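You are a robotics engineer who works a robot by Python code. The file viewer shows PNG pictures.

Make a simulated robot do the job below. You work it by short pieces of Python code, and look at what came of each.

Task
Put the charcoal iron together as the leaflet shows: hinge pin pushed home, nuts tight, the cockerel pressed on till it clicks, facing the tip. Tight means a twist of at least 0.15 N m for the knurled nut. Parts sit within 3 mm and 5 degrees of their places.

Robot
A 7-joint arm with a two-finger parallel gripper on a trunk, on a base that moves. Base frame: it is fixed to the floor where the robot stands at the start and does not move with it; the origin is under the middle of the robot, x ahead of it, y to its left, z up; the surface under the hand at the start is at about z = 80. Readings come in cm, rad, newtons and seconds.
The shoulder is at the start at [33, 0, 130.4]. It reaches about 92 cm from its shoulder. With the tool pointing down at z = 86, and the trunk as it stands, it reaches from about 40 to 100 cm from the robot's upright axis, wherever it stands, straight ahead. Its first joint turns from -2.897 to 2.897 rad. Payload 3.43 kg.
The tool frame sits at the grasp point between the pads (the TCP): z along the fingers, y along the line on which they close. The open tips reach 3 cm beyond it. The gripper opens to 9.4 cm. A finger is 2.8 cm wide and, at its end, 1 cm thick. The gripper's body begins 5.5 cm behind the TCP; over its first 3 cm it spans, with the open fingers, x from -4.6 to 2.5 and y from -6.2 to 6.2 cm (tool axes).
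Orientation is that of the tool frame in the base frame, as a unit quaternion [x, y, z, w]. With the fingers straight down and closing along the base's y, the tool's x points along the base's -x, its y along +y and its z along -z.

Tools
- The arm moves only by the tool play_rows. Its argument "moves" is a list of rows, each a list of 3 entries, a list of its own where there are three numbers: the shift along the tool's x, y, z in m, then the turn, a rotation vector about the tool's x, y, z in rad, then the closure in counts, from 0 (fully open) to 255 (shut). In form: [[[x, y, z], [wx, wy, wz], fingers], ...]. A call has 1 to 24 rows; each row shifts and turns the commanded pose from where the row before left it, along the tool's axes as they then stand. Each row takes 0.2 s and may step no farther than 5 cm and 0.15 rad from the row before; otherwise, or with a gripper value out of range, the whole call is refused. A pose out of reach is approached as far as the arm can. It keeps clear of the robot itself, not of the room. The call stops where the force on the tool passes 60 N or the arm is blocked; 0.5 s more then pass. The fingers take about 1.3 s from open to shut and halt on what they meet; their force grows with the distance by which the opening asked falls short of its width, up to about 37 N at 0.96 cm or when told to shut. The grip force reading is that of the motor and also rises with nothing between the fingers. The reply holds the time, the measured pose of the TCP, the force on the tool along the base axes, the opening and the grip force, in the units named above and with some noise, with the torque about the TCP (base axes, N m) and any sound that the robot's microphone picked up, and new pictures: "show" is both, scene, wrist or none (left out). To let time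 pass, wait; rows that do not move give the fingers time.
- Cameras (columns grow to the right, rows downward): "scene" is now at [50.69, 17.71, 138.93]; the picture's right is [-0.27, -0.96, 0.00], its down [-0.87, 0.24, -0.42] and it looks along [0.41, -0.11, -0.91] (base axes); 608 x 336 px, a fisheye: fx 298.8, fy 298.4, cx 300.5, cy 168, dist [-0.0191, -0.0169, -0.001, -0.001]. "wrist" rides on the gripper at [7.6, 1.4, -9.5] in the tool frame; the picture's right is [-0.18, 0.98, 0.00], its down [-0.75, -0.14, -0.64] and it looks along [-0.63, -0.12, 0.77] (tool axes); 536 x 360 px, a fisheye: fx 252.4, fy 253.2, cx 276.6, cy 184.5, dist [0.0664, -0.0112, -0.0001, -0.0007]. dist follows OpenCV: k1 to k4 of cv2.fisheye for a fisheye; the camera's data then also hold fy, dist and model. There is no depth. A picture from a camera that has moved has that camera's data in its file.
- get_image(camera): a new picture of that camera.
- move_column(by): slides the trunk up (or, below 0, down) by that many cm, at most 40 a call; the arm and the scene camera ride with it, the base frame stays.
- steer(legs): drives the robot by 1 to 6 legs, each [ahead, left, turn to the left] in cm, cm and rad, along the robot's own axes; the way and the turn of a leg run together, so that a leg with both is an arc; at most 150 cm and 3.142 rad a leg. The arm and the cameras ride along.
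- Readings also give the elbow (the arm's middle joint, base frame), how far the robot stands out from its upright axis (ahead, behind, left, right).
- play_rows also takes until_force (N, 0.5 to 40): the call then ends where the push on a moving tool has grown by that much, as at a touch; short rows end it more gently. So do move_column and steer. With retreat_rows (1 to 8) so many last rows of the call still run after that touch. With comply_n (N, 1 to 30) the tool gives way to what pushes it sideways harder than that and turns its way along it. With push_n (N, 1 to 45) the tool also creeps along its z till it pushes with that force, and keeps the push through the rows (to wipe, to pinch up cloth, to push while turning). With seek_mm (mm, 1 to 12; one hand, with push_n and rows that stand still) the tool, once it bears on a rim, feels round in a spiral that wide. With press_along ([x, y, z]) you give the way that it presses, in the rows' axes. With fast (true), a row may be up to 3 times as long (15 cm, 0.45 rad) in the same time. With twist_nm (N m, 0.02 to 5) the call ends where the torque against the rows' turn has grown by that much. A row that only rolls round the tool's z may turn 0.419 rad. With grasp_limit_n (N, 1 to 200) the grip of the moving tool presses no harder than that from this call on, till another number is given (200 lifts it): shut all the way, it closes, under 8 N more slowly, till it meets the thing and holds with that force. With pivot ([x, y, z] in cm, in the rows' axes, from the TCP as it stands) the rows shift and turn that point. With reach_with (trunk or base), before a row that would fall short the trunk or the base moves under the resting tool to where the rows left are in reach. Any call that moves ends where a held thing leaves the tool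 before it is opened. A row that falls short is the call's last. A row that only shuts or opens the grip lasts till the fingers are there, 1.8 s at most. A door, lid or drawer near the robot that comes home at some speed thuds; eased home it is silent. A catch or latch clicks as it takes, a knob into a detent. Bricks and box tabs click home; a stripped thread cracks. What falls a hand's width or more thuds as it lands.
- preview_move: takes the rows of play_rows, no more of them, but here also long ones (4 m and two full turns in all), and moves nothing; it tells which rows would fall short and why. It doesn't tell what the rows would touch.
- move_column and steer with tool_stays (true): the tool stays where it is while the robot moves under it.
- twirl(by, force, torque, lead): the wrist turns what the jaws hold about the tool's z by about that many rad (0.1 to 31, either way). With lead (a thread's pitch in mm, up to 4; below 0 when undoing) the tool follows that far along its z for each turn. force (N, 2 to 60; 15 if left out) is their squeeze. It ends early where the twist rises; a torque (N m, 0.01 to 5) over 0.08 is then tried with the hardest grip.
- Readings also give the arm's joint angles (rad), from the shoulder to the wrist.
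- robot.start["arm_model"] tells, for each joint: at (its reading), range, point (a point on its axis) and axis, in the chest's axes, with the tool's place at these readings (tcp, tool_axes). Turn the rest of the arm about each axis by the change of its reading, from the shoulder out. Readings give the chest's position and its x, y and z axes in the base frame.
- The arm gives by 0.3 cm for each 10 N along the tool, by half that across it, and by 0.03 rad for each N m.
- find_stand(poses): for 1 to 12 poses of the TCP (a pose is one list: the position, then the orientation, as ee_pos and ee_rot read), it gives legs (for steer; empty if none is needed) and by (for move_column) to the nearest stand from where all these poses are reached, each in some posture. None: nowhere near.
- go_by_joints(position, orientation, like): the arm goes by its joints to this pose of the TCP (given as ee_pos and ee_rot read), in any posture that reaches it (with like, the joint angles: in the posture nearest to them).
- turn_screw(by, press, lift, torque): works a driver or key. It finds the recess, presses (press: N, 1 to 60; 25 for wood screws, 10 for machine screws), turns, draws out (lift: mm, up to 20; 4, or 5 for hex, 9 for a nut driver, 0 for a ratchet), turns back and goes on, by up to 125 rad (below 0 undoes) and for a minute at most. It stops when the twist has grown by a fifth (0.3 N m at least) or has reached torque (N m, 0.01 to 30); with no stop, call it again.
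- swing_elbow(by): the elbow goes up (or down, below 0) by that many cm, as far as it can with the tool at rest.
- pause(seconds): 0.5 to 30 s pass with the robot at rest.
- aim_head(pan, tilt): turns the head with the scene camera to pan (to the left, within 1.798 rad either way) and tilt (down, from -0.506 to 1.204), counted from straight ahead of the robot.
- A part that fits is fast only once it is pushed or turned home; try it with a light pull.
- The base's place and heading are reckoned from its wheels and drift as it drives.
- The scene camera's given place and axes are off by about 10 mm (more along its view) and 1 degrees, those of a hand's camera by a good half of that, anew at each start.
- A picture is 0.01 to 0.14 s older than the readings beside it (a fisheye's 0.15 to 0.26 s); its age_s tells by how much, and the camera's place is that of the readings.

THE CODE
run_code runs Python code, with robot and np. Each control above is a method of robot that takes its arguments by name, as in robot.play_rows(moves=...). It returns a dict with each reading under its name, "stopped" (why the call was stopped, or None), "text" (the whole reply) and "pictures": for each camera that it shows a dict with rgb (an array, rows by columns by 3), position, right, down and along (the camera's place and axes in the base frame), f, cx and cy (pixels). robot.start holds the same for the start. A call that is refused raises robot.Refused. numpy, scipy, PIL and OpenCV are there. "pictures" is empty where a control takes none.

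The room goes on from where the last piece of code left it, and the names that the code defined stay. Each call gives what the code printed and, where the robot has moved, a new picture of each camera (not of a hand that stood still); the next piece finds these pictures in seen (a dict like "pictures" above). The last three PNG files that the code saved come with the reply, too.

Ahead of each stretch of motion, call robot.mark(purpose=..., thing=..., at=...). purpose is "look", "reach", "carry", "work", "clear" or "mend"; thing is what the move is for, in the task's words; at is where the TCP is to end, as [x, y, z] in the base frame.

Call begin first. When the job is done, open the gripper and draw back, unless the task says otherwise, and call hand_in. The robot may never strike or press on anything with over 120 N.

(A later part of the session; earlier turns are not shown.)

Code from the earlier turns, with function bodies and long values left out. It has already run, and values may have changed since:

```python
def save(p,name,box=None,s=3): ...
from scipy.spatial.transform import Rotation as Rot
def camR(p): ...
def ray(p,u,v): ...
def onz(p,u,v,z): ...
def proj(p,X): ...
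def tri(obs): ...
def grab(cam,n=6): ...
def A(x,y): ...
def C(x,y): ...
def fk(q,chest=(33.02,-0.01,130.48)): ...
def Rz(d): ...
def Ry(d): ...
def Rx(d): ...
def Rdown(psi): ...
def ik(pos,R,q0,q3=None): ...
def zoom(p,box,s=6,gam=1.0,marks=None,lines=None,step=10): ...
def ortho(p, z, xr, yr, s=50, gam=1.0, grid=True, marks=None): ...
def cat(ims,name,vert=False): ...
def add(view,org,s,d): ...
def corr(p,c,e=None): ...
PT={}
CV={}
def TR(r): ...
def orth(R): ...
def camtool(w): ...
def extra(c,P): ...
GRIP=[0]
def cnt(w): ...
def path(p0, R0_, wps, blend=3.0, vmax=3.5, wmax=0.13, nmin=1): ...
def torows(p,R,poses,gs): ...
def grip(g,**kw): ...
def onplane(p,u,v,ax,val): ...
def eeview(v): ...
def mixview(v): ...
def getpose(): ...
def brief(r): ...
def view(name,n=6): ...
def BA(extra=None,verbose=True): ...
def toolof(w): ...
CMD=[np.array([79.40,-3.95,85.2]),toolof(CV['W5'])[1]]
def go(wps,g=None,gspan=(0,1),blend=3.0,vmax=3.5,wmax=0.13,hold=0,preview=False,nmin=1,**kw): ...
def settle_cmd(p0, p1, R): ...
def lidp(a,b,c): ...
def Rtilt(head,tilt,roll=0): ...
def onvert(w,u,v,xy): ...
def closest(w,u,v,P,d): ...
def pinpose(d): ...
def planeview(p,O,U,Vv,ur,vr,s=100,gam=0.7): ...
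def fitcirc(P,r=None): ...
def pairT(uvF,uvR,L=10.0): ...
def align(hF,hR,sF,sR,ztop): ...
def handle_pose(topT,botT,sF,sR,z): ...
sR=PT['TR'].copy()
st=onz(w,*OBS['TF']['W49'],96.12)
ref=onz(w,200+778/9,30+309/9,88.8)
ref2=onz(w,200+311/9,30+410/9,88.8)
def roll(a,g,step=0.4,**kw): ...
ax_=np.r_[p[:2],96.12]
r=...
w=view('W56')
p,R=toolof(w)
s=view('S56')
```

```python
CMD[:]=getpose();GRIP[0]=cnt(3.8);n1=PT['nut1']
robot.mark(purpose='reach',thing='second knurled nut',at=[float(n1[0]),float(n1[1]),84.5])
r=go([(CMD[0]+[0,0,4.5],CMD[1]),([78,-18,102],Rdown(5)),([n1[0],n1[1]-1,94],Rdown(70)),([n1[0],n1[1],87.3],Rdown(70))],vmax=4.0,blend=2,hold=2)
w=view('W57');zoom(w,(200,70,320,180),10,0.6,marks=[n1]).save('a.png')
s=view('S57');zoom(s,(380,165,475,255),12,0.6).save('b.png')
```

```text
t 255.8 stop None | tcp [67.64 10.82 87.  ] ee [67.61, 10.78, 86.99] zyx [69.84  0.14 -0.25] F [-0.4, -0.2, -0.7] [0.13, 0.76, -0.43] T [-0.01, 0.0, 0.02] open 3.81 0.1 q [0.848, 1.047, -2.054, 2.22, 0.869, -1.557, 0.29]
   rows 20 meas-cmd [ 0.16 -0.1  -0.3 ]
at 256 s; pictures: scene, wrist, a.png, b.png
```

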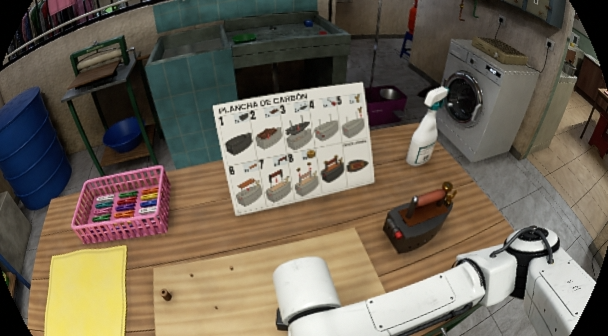

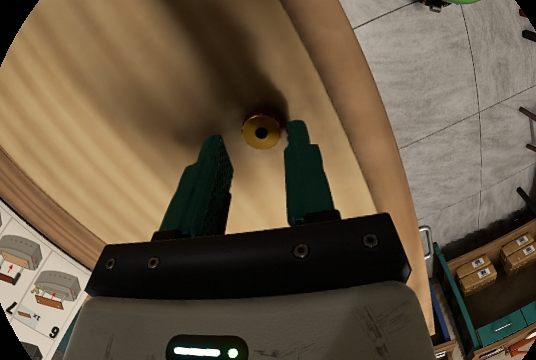

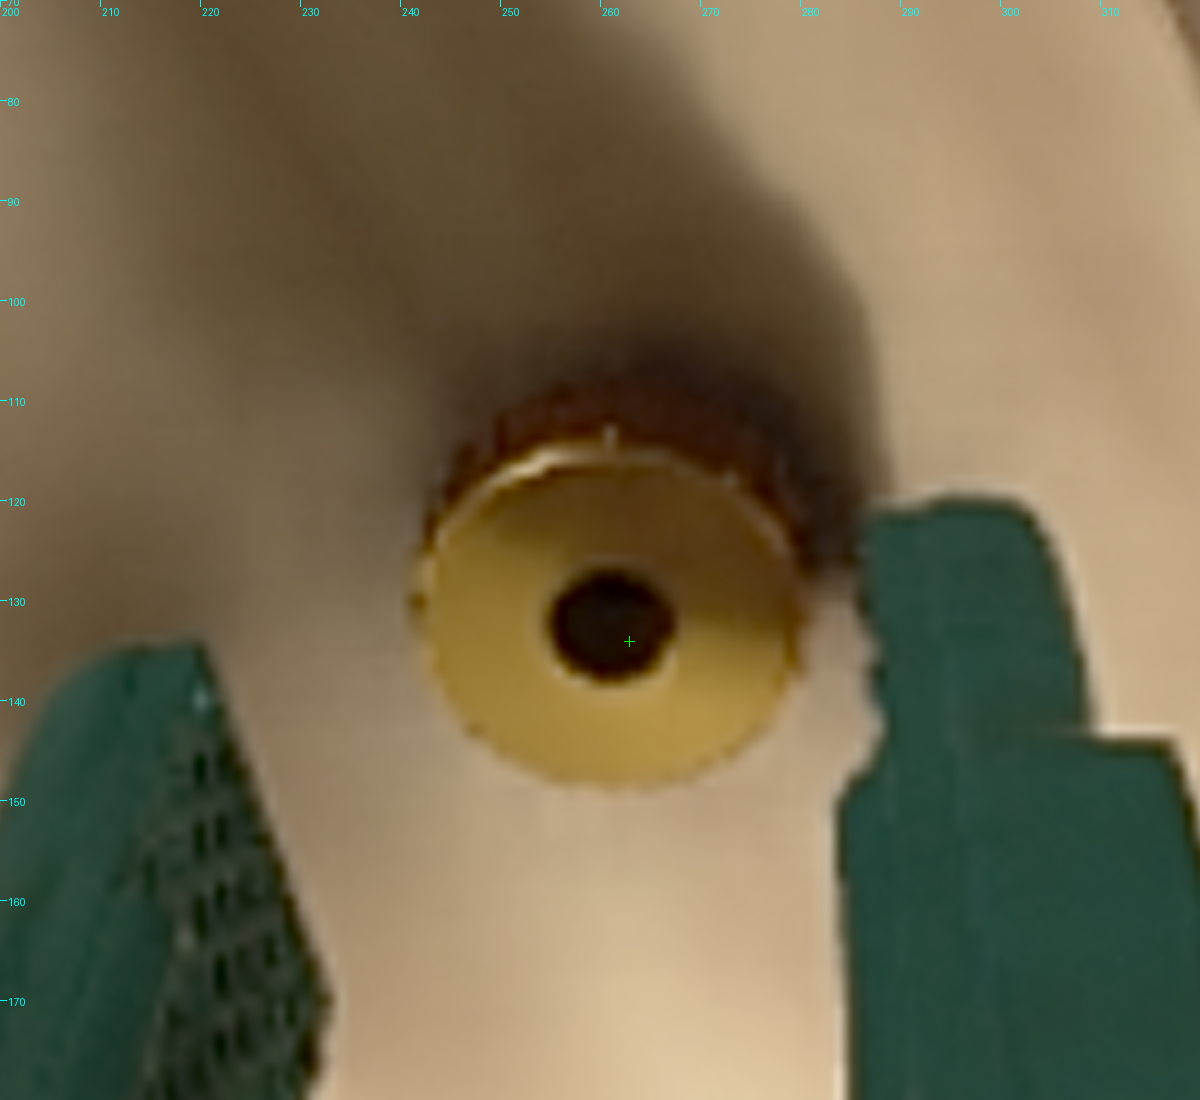

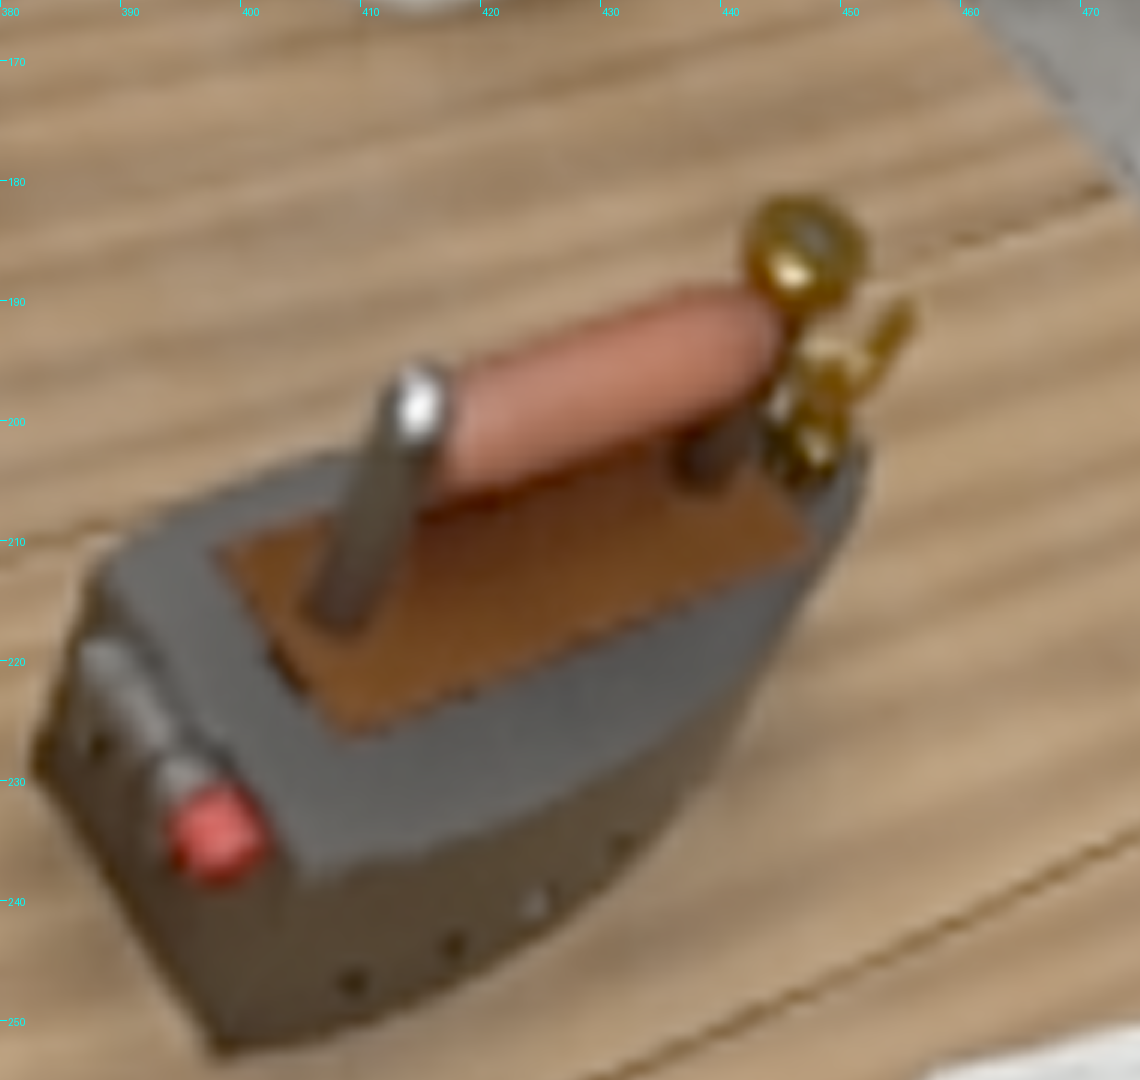

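```python
w=CV['W57'];p,R=toolof(w);n=onz(w,261.2,132.7,82.27);d=n+[0,0,2.2]-p;print(d)
r=go([(CMD[0]+d,Rdown(70))],g=cnt(3.5),vmax=1.3,hold=1)
w=view('W58');p,R=toolof(w);zoom(w,(200,100,320,200),8,0.6,marks=[np.r_[p[:2],82.37]]).save('a.png')
```

```text
[-0.09169254 -0.0012564  -2.53258208]
t 257.1 stop None | tcp [67.53 11.06 84.66] ee [67.54, 11.0, 84.71] zyx [69.89  0.18 -0.27] F [-0.6, -0.6, -0.6] None T [-0.01, -0.02, 0.01] open 3.5 0.1 q [0.846, 1.019, -2.093, 2.168, 0.827, -1.518, 0.276]
   rows 5 meas-cmd [ 0.14  0.14 -0.11]
at 257 s; pictures: scene, wrist, a.png
```

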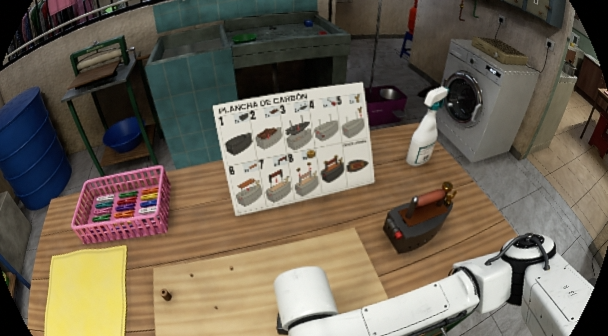

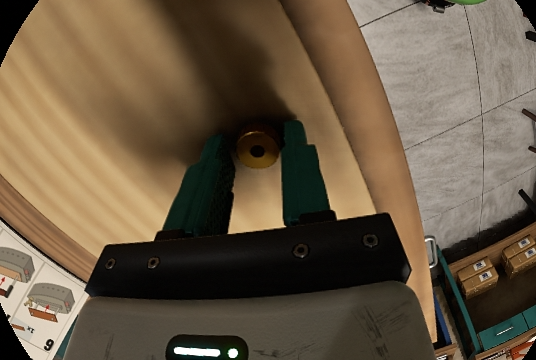

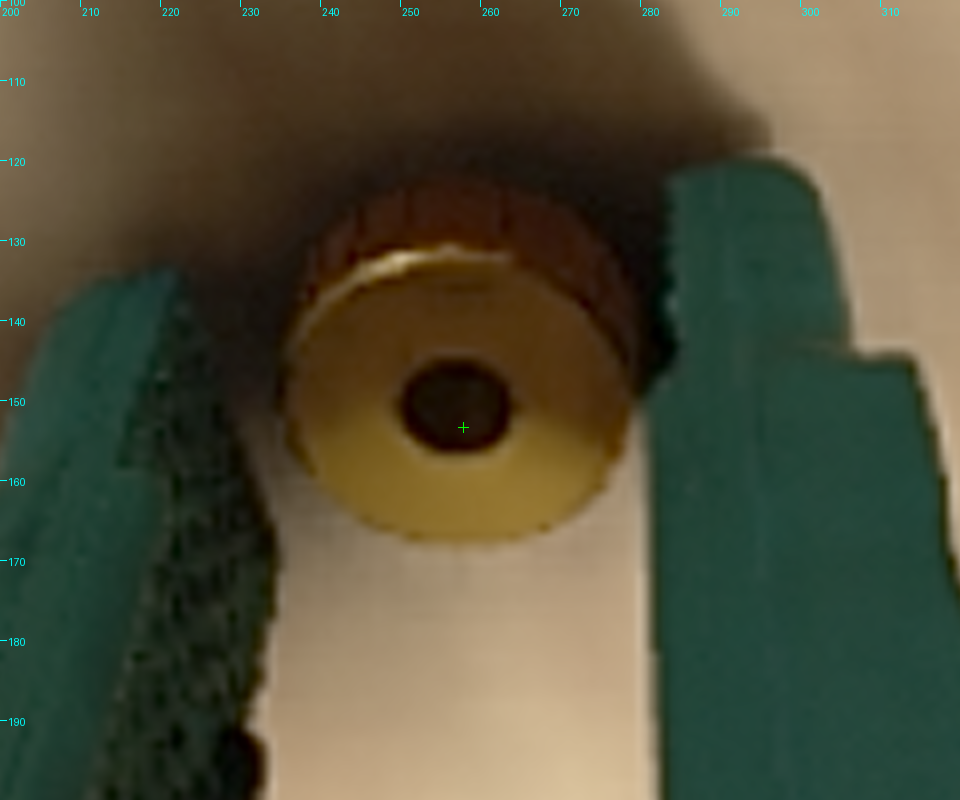

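```python
w=CV['W58'];p,R=toolof(w);n=onz(w,257.1,150.8,82.35);d=n-p;print(d)
r=go([(CMD[0]+[d[0],d[1],-0.08],CMD[1])],nmin=2)
r=grip(255,grasp_limit_n=200)
w=view('W59');p,R=toolof(w);zoom(w,(200,100,320,200),8,0.6,marks=[np.r_[p[:2],82.37]]).save('a.png')
```

```text
[-0.04892366 -0.16389752 -2.31193083]
t 258.0 stop None | tcp [67.49 10.74 84.55] ee [67.52, 10.75, 84.54] zyx [69.78  0.18 -0.35] F [0.1, 0.3, 0.5] None T [-0.02, 0.0, 0.01] open 3.5 0.0 q [0.857, 1.019, -2.101, 2.169, 0.824, -1.515, 0.271]
   rows 2 meas-cmd [ 0.15 -0.02 -0.14]
t 259.0 stop None | tcp [67.5  10.74 84.51] ee [67.53, 10.75, 84.5] zyx [69.78  0.2  -0.32] F [-0.3, 0.1, -0.9] [-0.13, 0.09, 0.18] T [-0.01, 0.03, 0.04] open 2.39 37.6 q [0.857, 1.019, -2.101, 2.169, 0.824, -1.513, 0.271]
at 259 s; pictures: scene, wrist, a.png
```

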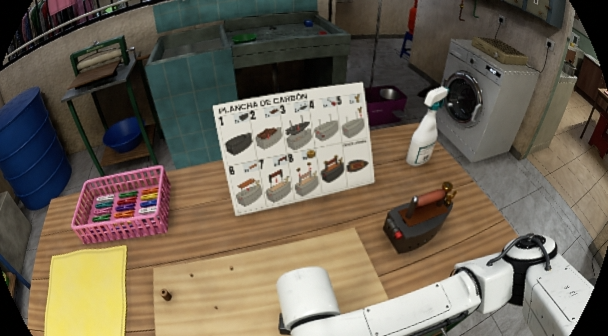

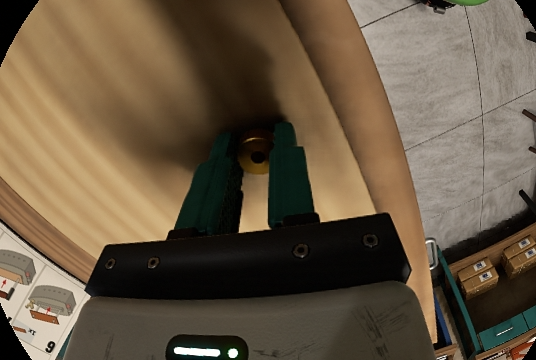

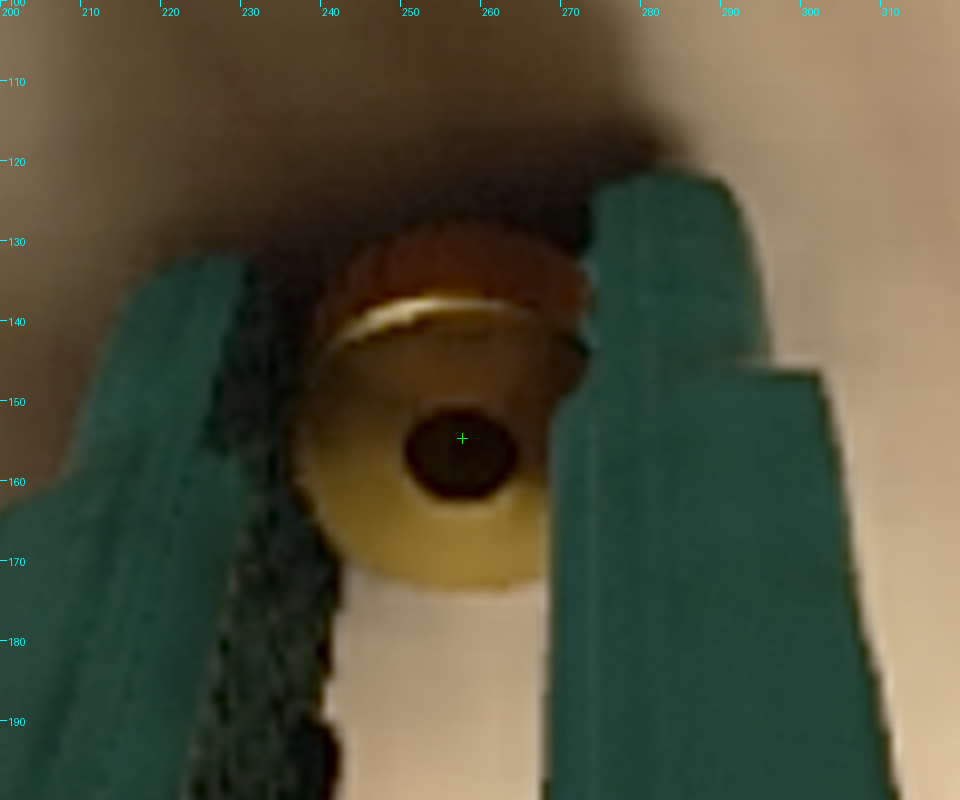

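```python
p,R=getpose();CMD[:]=[CMD[0]+[0.08,0,-0.05],Rot.from_matrix([R,CMD[1]]).mean().as_matrix()]
robot.mark(purpose='carry',thing='second knurled nut',at=[float(sR[0]),float(sR[1]),99.0])
r=go([(CMD[0]+[0,0,6],Rdown(70)),([77,-5,102.5],Rdown(118)),([sR[0],sR[1],104.5],Rdown(160)),([sR[0],sR[1],103.2],Rdown(160))],vmax=4.0,hold=2)
w=view('W60');p,R=toolof(w);zoom(w,(200,30,320,160),9,0.6,marks=[sR,np.r_[p[:2],96.12]]).save('a.png')
```

```text
t 262.7 stop None | tcp [ 85.07 -20.9  103.14] ee [85.04, -20.92, 103.14] zyx [159.97   0.23   0.01] F [0.0, -0.1, -0.6] [0.12, -0.44, -0.9] T [0.01, 0.02, 0.01] open 2.39 37.2 q [1.119, 1.522, -1.712, 1.738, 1.496, -1.436, -2.164]
   rows 18 meas-cmd [-0.06 -0.13 -0.06]
at 263 s; pictures: scene, wrist, a.png
```

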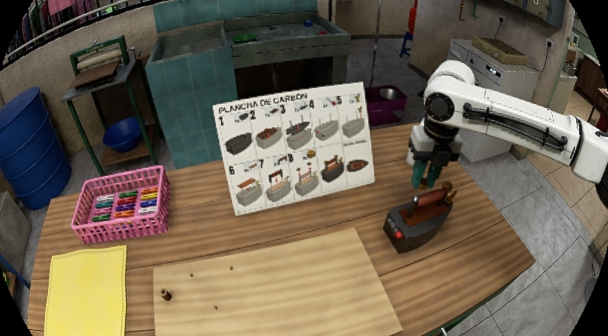

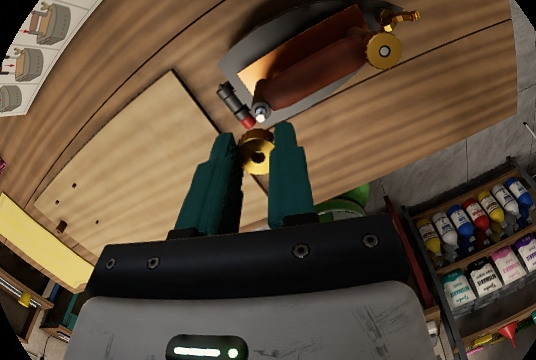

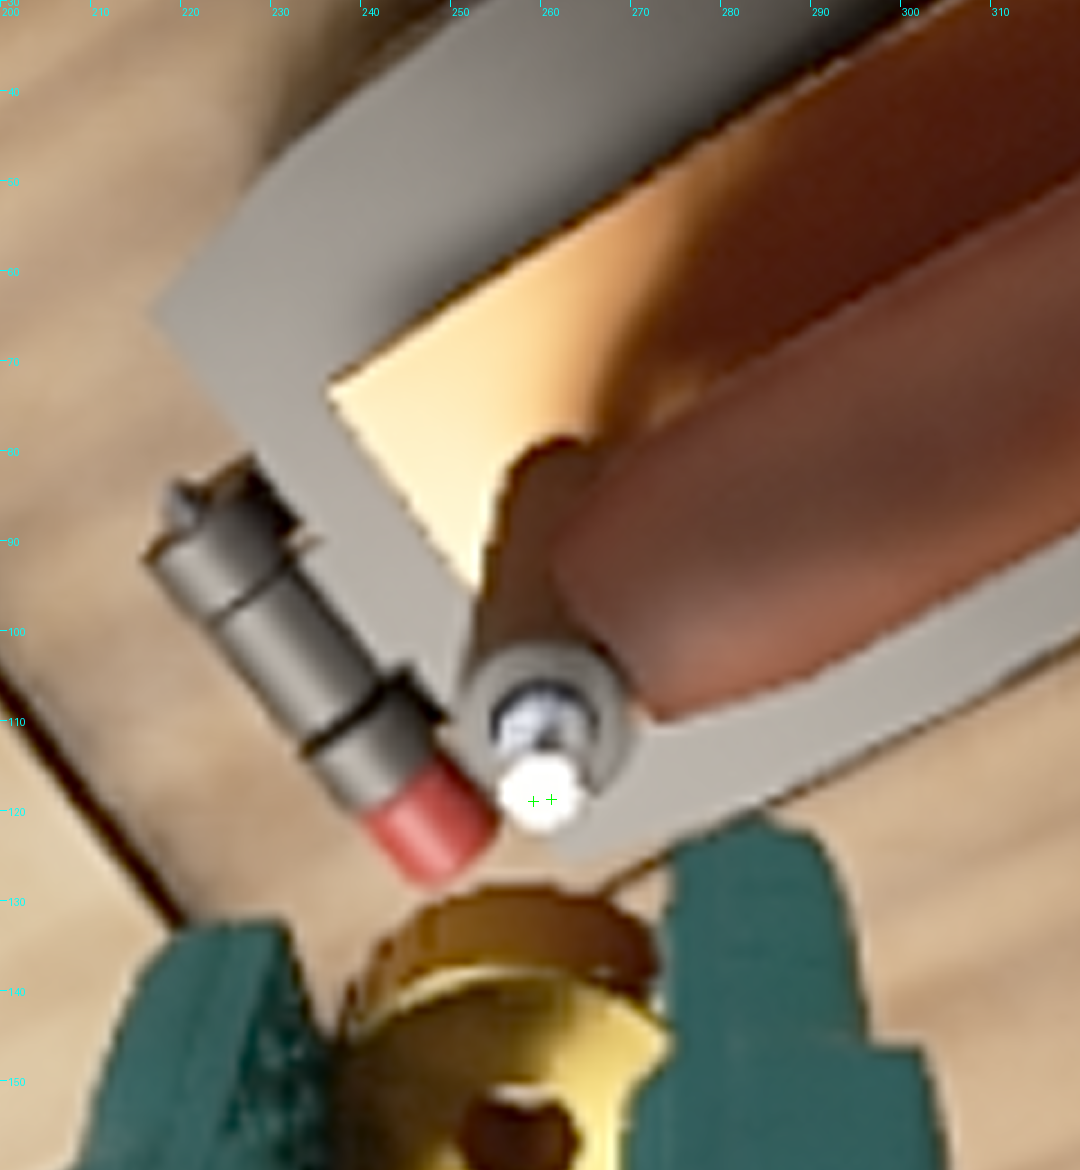

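```python
w=CV['W60'];p,R=toolof(w);st=onz(w,260.1,117.8,96.12);ref=onz(w,200+324/9,30+384/9,88.8);ref2=onz(w,200+150/9,30+312/9,87.35);print(st,ref-st)
nT=np.array([-0.11,0,3.4]);d=st+[0,0,0.3]-(p+R@nT)
r=go([(CMD[0]+[d[0],d[1],-1],CMD[1]),(CMD[0]+d,CMD[1])],vmax=1.0,blend=0.3,hold=1)
w=view('W61');p,R=toolof(w);ax_=np.r_[(p+R@nT)[:2],96.12];zoom(w,(200,50,320,180),9,0.6,marks=[ax_+ref-st,ax_+ref2-st,ax_]).save('a.png')
```

```text
[ 85.18677614 -20.87515252  96.12      ] [ 2.66304725  1.50506685 -7.32      ]
t 264.3 stop None | tcp [ 85.28 -20.77  99.75] ee [85.29, -20.78, 99.79] zyx [159.93   0.24  -0.07] F [0.3, -0.7, -0.8] None T [0.01, 0.0, 0.02] open 2.39 37.1 q [1.103, 1.482, -1.763, 1.707, 1.452, -1.391, -2.169]
   rows 7 meas-cmd [-0.06  0.01 -0.13]
at 264 s; pictures: scene, wrist, a.png
```

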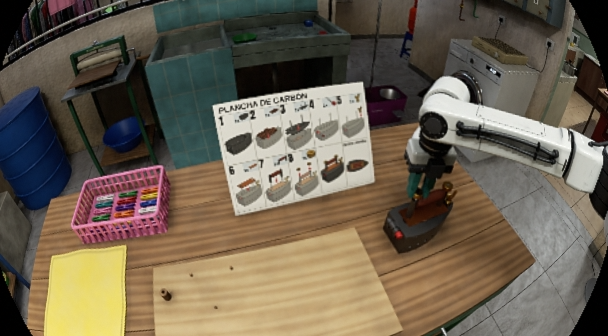

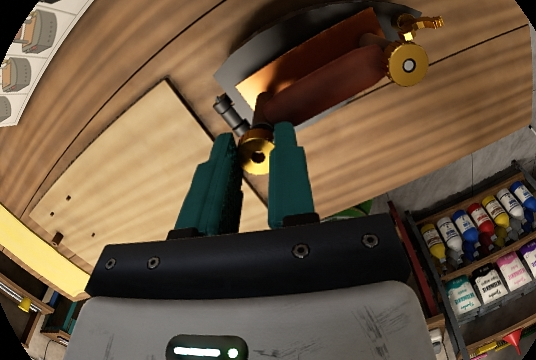

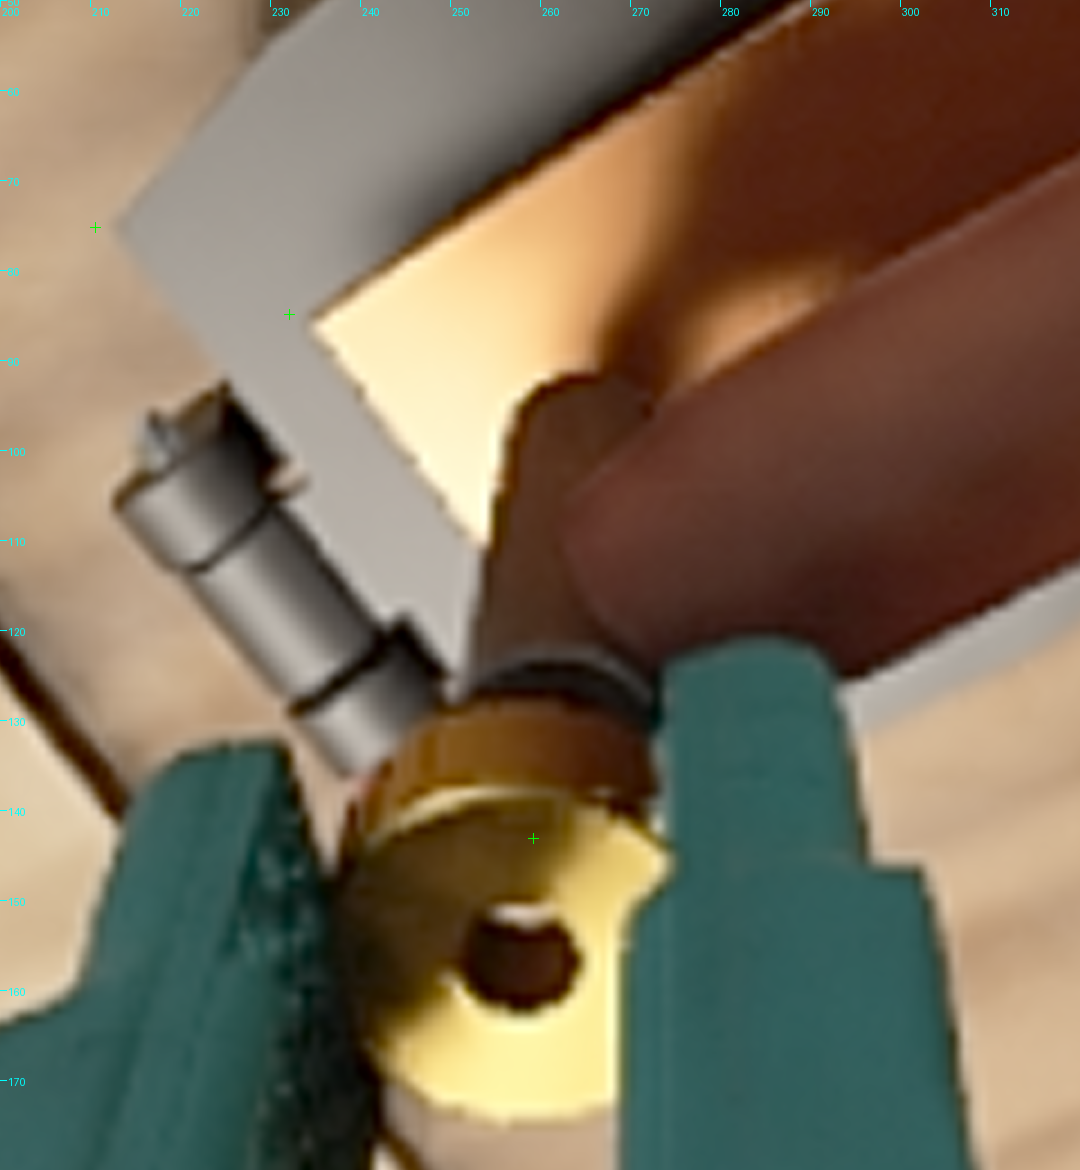

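```python
w=CV['W61'];p,R=toolof(w)
e1=onz(w,200+307/9,50+322/9,88.8)-(ax_+ref-st);e2=onz(w,200+114/9,50+233/9,87.35)-(ax_+ref2-st);print(e1,e2)
d=(e1+e2)/2;Rc_=CMD[1];p0=CMD[0]+[d[0],d[1],0];p1=p0+[0,0,-0.85]
robot.mark(purpose='work',thing='second knurled nut',at=[float(p0[0]),float(p0[1]),98.45])
r=go([(p0+[0,0,-.02],Rc_),(p1,Rc_)],vmax=0.1,blend=0.005,until_force=4)
if r['stopped']: settle_cmd(p0,p1,Rc_)
w=view('W62');p,R=toolof(w);ax_=np.r_[(p+R@nT)[:2],96.12];zoom(w,(200,50,320,180),9,0.6,marks=[ax_+ref-st,ax_+ref2-st,ax_]).save('a.png')
```

```text
[-0.15099831 -0.0977307  -0.        ] [-0.15144514 -0.12073883  0.        ]
t 267.8 stop stopped in row 13: the force on the tool changed by as much as was asked; the commanded pose now lies on the row's line, as far along as the tool got | tcp [ 85.18 -20.85  98.99] ee [85.12, -20.81, 98.96] zyx [160.02   0.32  -0.02] F [2.0, -0.2, -1.7] None T [0.01, -0.06, 0.01] open 2.39 36.1 q [1.105, 1.468, -1.772, 1.702, 1.436, -1.382, -2.173]
   >> stopped in row 13: the force on the tool changed by as much as was asked; the commanded pose now lies on the row's line, as far along as the tool got
at 268 s; pictures: scene, wrist, a.png
```

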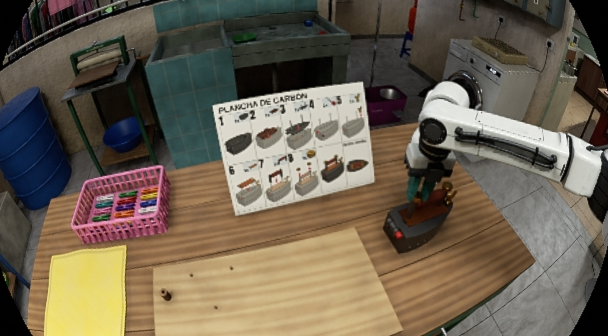

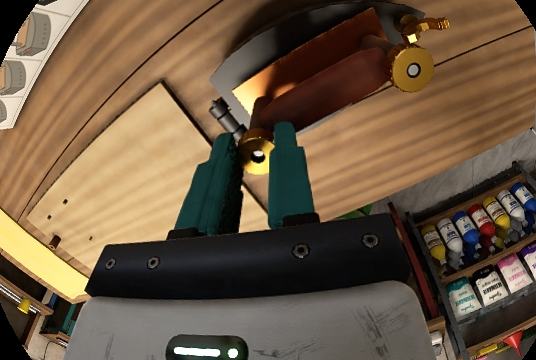

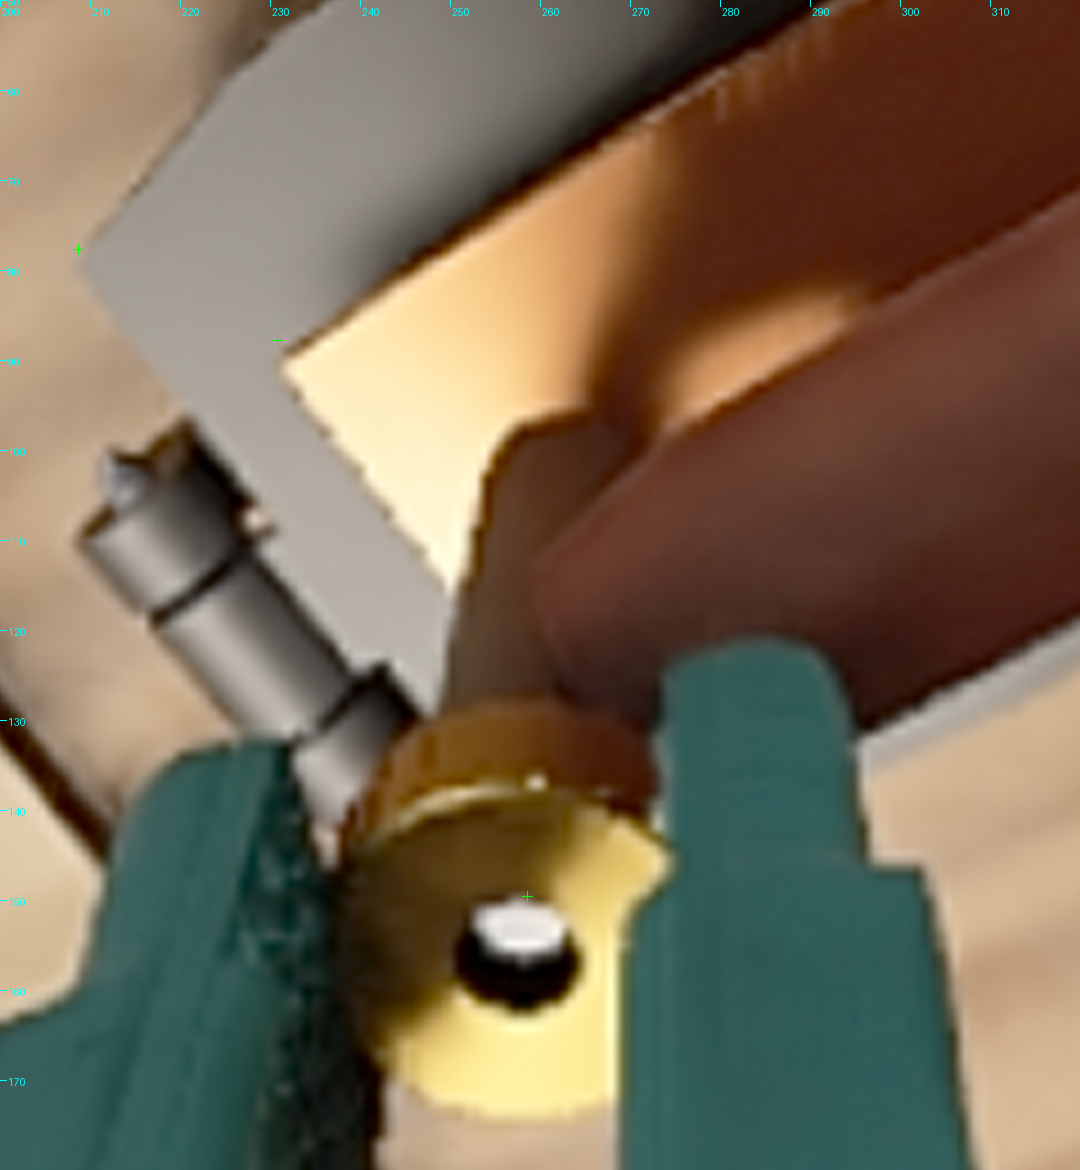

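```python
r=robot.twirl(by=4.8,force=15,torque=0.23,lead=1.25);brief(r)
w=view('W63');p,R=toolof(w);zoom(w,(200,90,320,200),9,0.6,marks=[np.r_[p[:2],96.12]]).save('a.png')
```

```text
t 274.8 stop None | tcp [ 85.18 -20.48  98.81] ee [85.13, -20.46, 98.75] zyx [-114.96    0.12   -0.04] F [0.1, -0.3, -0.8] [0.09, -1.23, -0.65] T [0.0, 0.0, -0.01] open 3.83 0.1 q [0.939, 0.857, -1.042, 1.641, 0.81, -2.011, 2.328]
   >> fingers rolled: 4.8
   >> strokes: 2
at 275 s; pictures: scene, wrist, a.png
```

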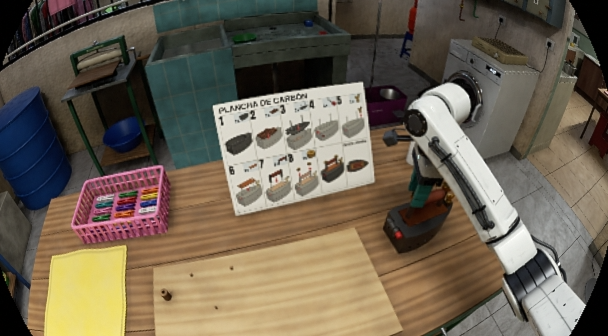

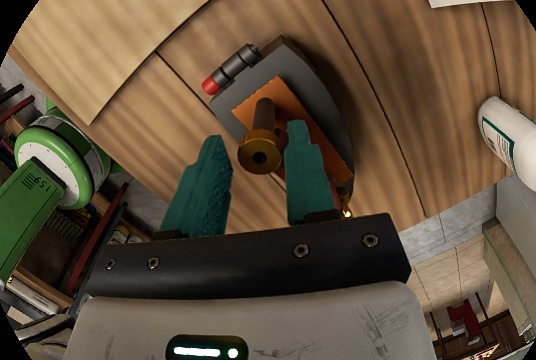

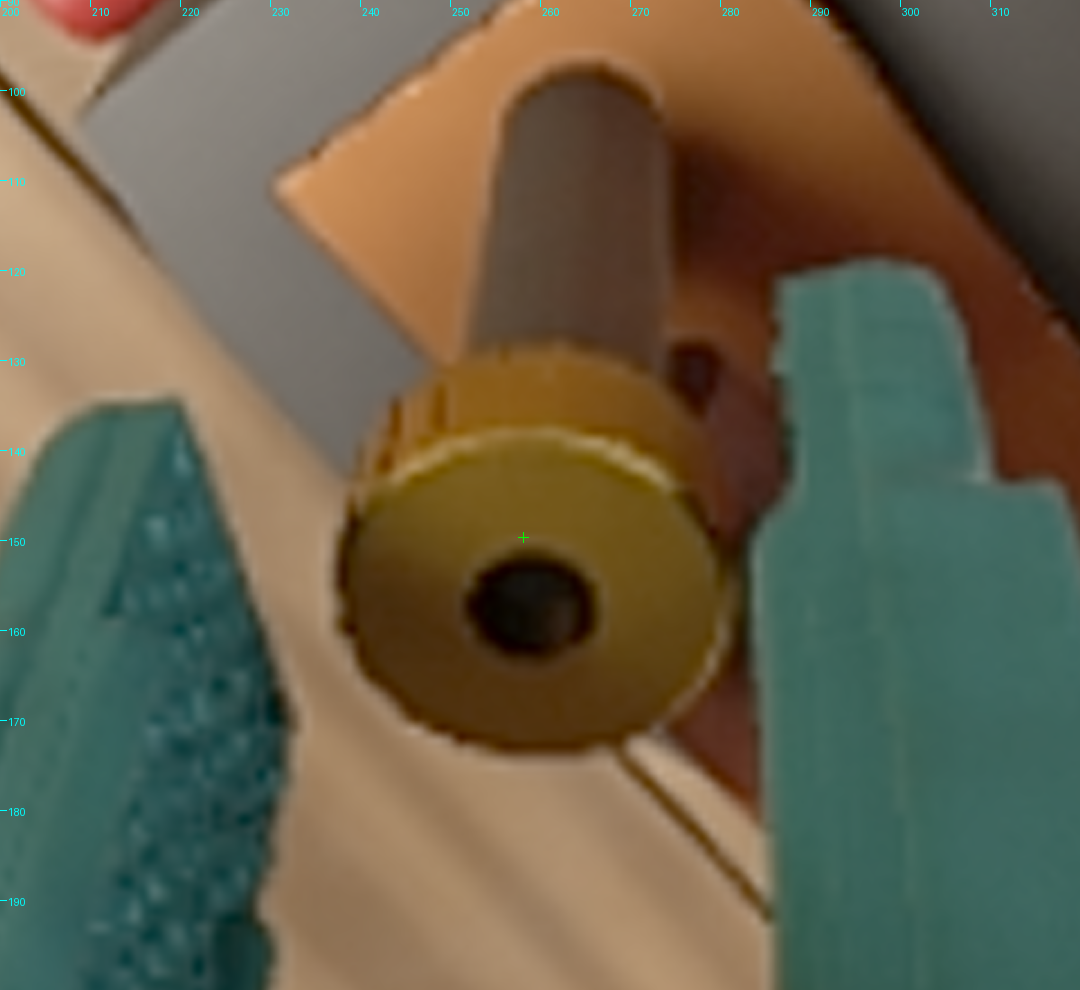

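```python
print(getpose(), CMD, GRIP)
w=view('W64')
from PIL import Image
Image.fromarray(np.clip(w['rgb'],0,255).astype('uint8')).resize((1072,720),Image.LANCZOS).save('a.png')
```

```text
(array([ 85.1775543 , -20.48211993,  98.80654775]), array([[ 0.42191854,  0.90663373,  0.00016256],
       [ 0.90663147, -0.42191788,  0.00216408],
       [ 0.00203061, -0.00076568, -0.99999765]])) [array([ 85.19102342, -20.88251132,  98.9859608 ]), array([[ 0.93969262, -0.34202014,  0.        ],
       [-0.34202014, -0.93969262, -0.        ],
       [ 0.        ,  0.        , -1.        ]])] [255]
at 275 s; pictures: a.png
```

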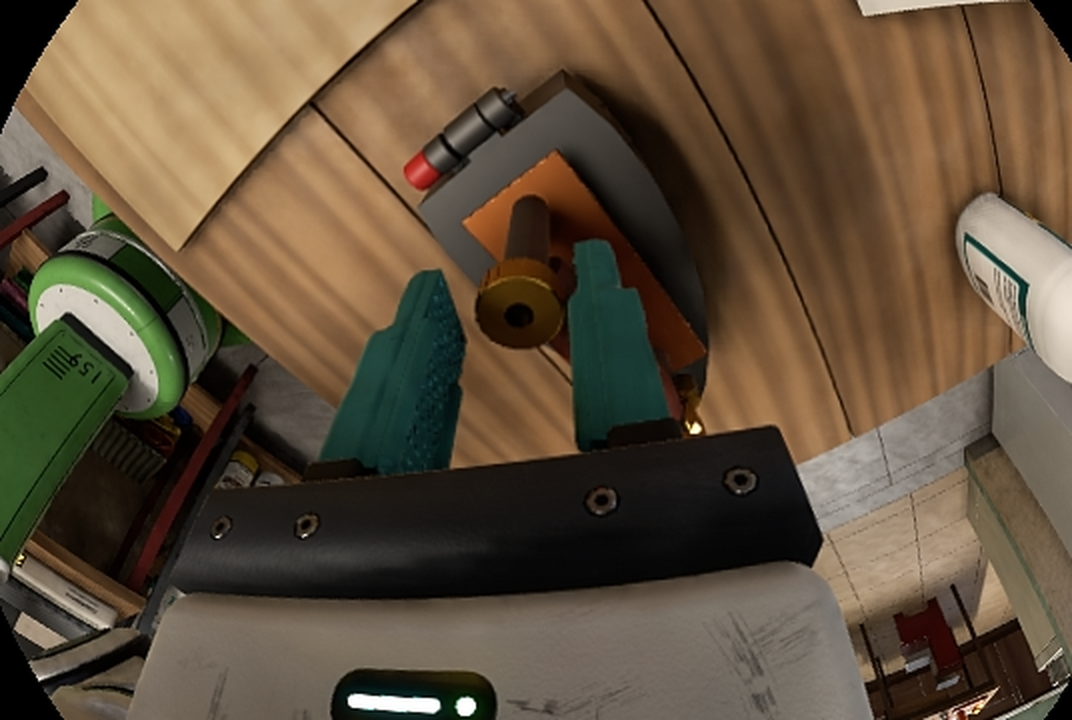

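```python
robot.mark(purpose='work',thing='second knurled nut',at=[85.15,-20.7,98.5])
p,R=getpose()
d=R.T@np.array([0,-0.15,0])/100
rows=[[d.tolist(),[0,0,-0.12],cnt(3.7)]]+[[[0,0,0],[0,0,-0.39],cnt(3.7)]]*12
r=robot.play_rows(moves=rows);brief(r)
w=view('W65')
Image.fromarray(np.clip(w['rgb'],0,255).astype('uint8')).resize((1072,720),Image.LANCZOS).save('a.png')
```

```text
t 277.9 stop None | tcp [ 85.08 -20.8   98.88] ee [85.04, -20.8, 98.84] zyx [160.5   -0.06  -0.17] F [0.3, 0.2, 0.4] None T [0.01, 0.0, -0.01] open 3.83 0.0 q [1.11, 1.415, -1.721, 1.693, 1.4, -1.44, -2.197]
at 278 s; pictures: scene, wrist, a.png
```

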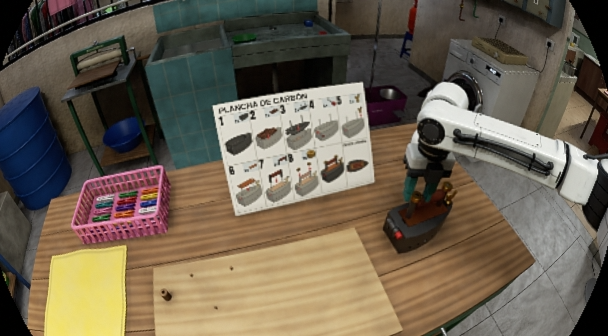

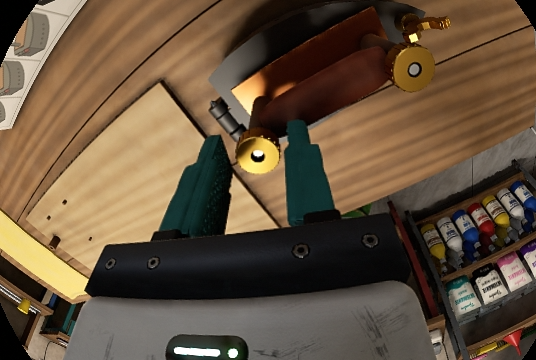

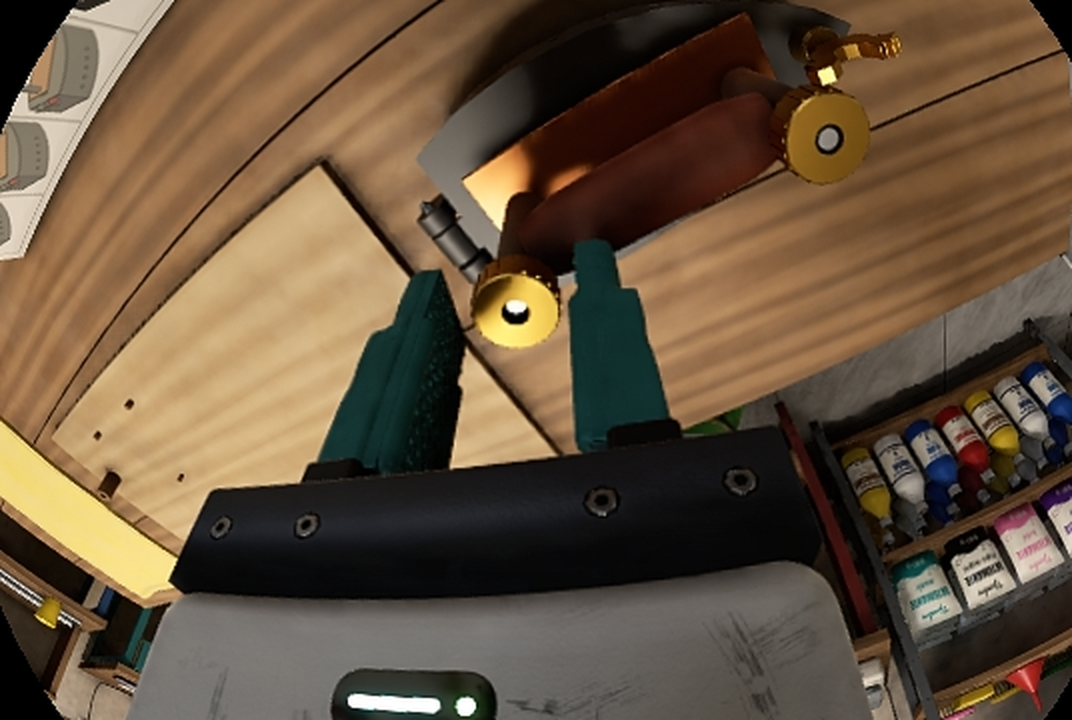

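```python
tot=4.8
for i in range(2):
    if i: r=roll(-4.6,cnt(3.7))
    r=robot.twirl(by=4.6,force=15,torque=0.23,lead=1.25);brief(r);tot+=4.6
    if r['stopped']:break
print(tot)
w=view('W66')
Image.fromarray(np.clip(w['rgb'],0,255).astype('uint8')).resize((1072,720),Image.LANCZOS).save('a.png')
```

```text
t 285.4 stop None | tcp [ 84.99 -20.68  98.74] ee [84.96, -20.7, 98.73] zyx [-103.52    0.13    0.12] F [0.0, 0.1, -0.4] [-0.18, -0.1, -0.8] T [-0.03, 0.02, -0.02] open 4.04 0.1 q [0.944, 0.859, -1.045, 1.646, 0.813, -2.011, 2.129]
   >> fingers rolled: 4.608
   >> strokes: 2
t 288.3 stop None | tcp [ 84.91 -20.55  98.77] ee [84.78, -20.57, 98.74] zyx [160.34  -0.22   0.17] F [0.6, -0.9, 0.1] None T [0.01, 0.0, 0.02] open 3.72 0.1 q [1.11, 1.405, -1.71, 1.7, 1.389, -1.459, -2.187]
t 295.7 stop None | tcp [ 85.11 -20.8   98.78] ee [85.1, -20.77, 98.77] zyx [-103.47    0.13   -0.15] F [0.1, 0.3, 0.1] [-0.11, 0.16, -0.91] T [0.01, 0.01, 0.02] open 3.83 0.2 q [0.953, 0.867, -1.059, 1.644, 0.826, -2.004, 2.136]
   >> fingers rolled: 4.608
   >> strokes: 2
13.999999999999998
at 296 s; pictures: scene, wrist, a.png
```

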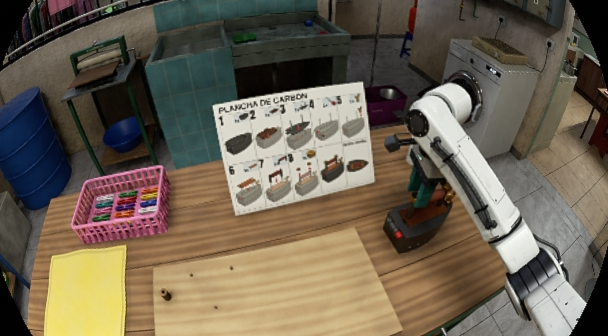

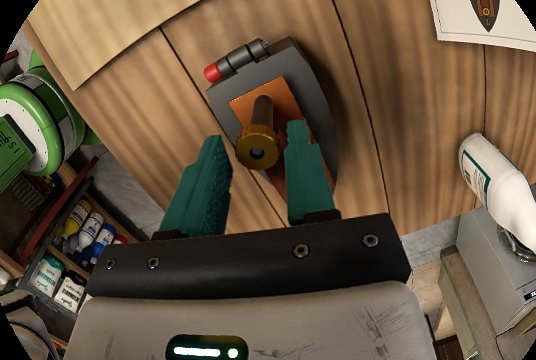

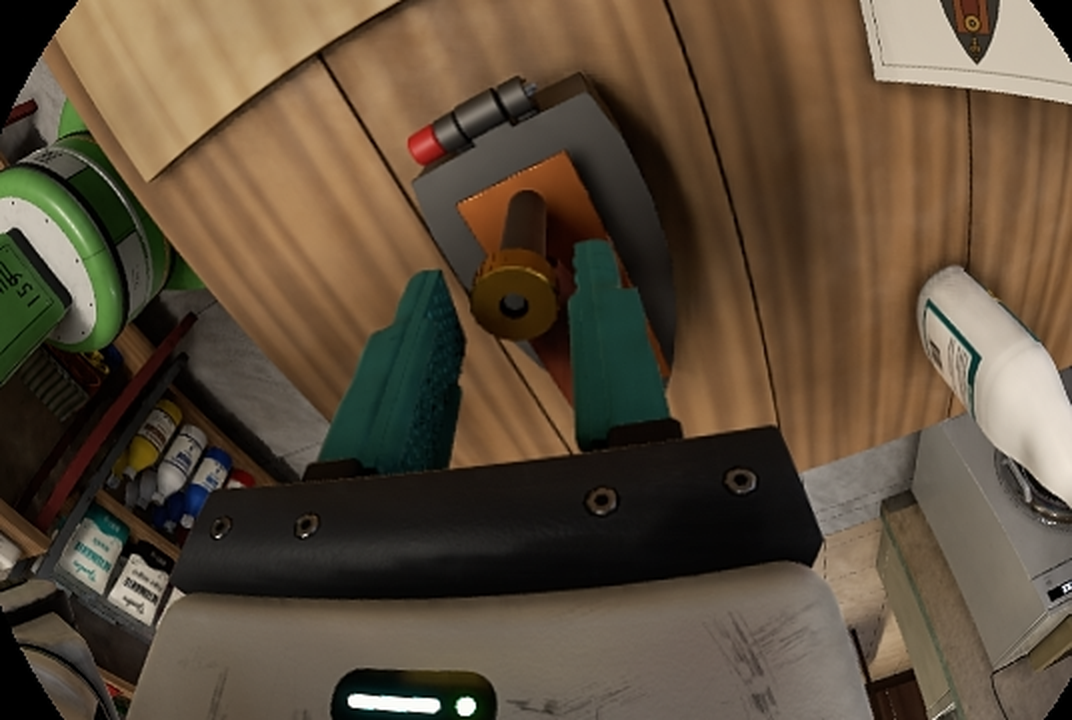

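```python
for i in range(4):
    r=roll(-4.6,cnt(3.8))
    if r['stopped']:break
    r=robot.twirl(by=4.6,force=15,torque=0.23,lead=1.25);brief(r);tot+=4.6
    if r['stopped']:break
    p=getpose()[0]
    if np.hypot(p[0]-85.1,p[1]+20.77)>0.4 or p[2]<98.3 or p[2]>98.95: print('drift');break
print(tot)
w=view('W67')
Image.fromarray(np.clip(w['rgb'],0,255).astype('uint8')).resize((1072,720),Image.LANCZOS).save('a.png')
```

```text
t 298.6 stop None | tcp [ 85.   -20.65  98.64] ee [84.92, -20.64, 98.59] zyx [160.29  -0.12   0.2 ] F [-0.3, 0.1, -0.4] None T [0.01, 0.01, 0.01] open 3.83 0.0 q [1.11, 1.412, -1.721, 1.698, 1.393, -1.447, -2.187]
t 306.1 stop None | tcp [ 84.97 -20.68  98.69] ee [84.98, -20.72, 98.7] zyx [-103.57    0.04   -0.09] F [0.8, -0.1, -1.1] [0.37, -0.13, -1.05] T [0.02, 0.01, 0.0] open 3.93 0.0 q [0.946, 0.855, -1.047, 1.646, 0.808, -2.012, 2.129]
   >> fingers rolled: 4.608
   >> strokes: 2
t 309.0 stop None | tcp [ 85.12 -20.8   98.68] ee [85.23, -20.84, 98.66] zyx [160.37  -0.18  -0.05] F [0.5, 0.5, 0.2] None T [0.03, 0.02, -0.01] open 3.93 0.0 q [1.112, 1.4, -1.709, 1.696, 1.386, -1.459, -2.19]
t 316.7 stop None | tcp [ 85.14 -20.71  98.7 ] ee [85.23, -20.79, 98.67] zyx [-103.85    0.15   -0.06] F [-0.6, 0.0, 1.2] [-0.47, 0.4, -0.69] T [-0.03, 0.0, -0.01] open 3.93 0.1 q [0.949, 0.86, -1.054, 1.646, 0.815, -2.007, 2.14]
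   >> fingers rolled: 4.608
   >> strokes: 2
t 319.8 stop None | tcp [ 84.95 -20.74  98.64] ee [84.91, -20.78, 98.71] zyx [159.87  -0.17  -0.08] F [0.0, -0.2, -0.7] None T [0.0, 0.0, 0.01] open 3.93 0.0 q [1.112, 1.403, -1.714, 1.7, 1.388, -1.452, -2.18]
t 337.8 stop the twist at the wrist rose to the torque asked for | tcp [ 84.93 -20.78  98.62] ee [84.94, -20.74, 98.61] zyx [66.22  0.24  0.2 ] F [0.4, 0.1, 0.1] [-0.63, -0.03, 0.51] T [0.04, -0.04, 0.02] open 3.92 0.1 q [1.103, 1.166, -1.473, 1.684, 1.176, -1.71, -0.62]
   >> fingers rolled: 2.618
   >> strokes: 4
   >> stopped: the twist at the wrist rose to the torque asked for
27.799999999999997
at 338 s; pictures: scene, wrist, a.png
```

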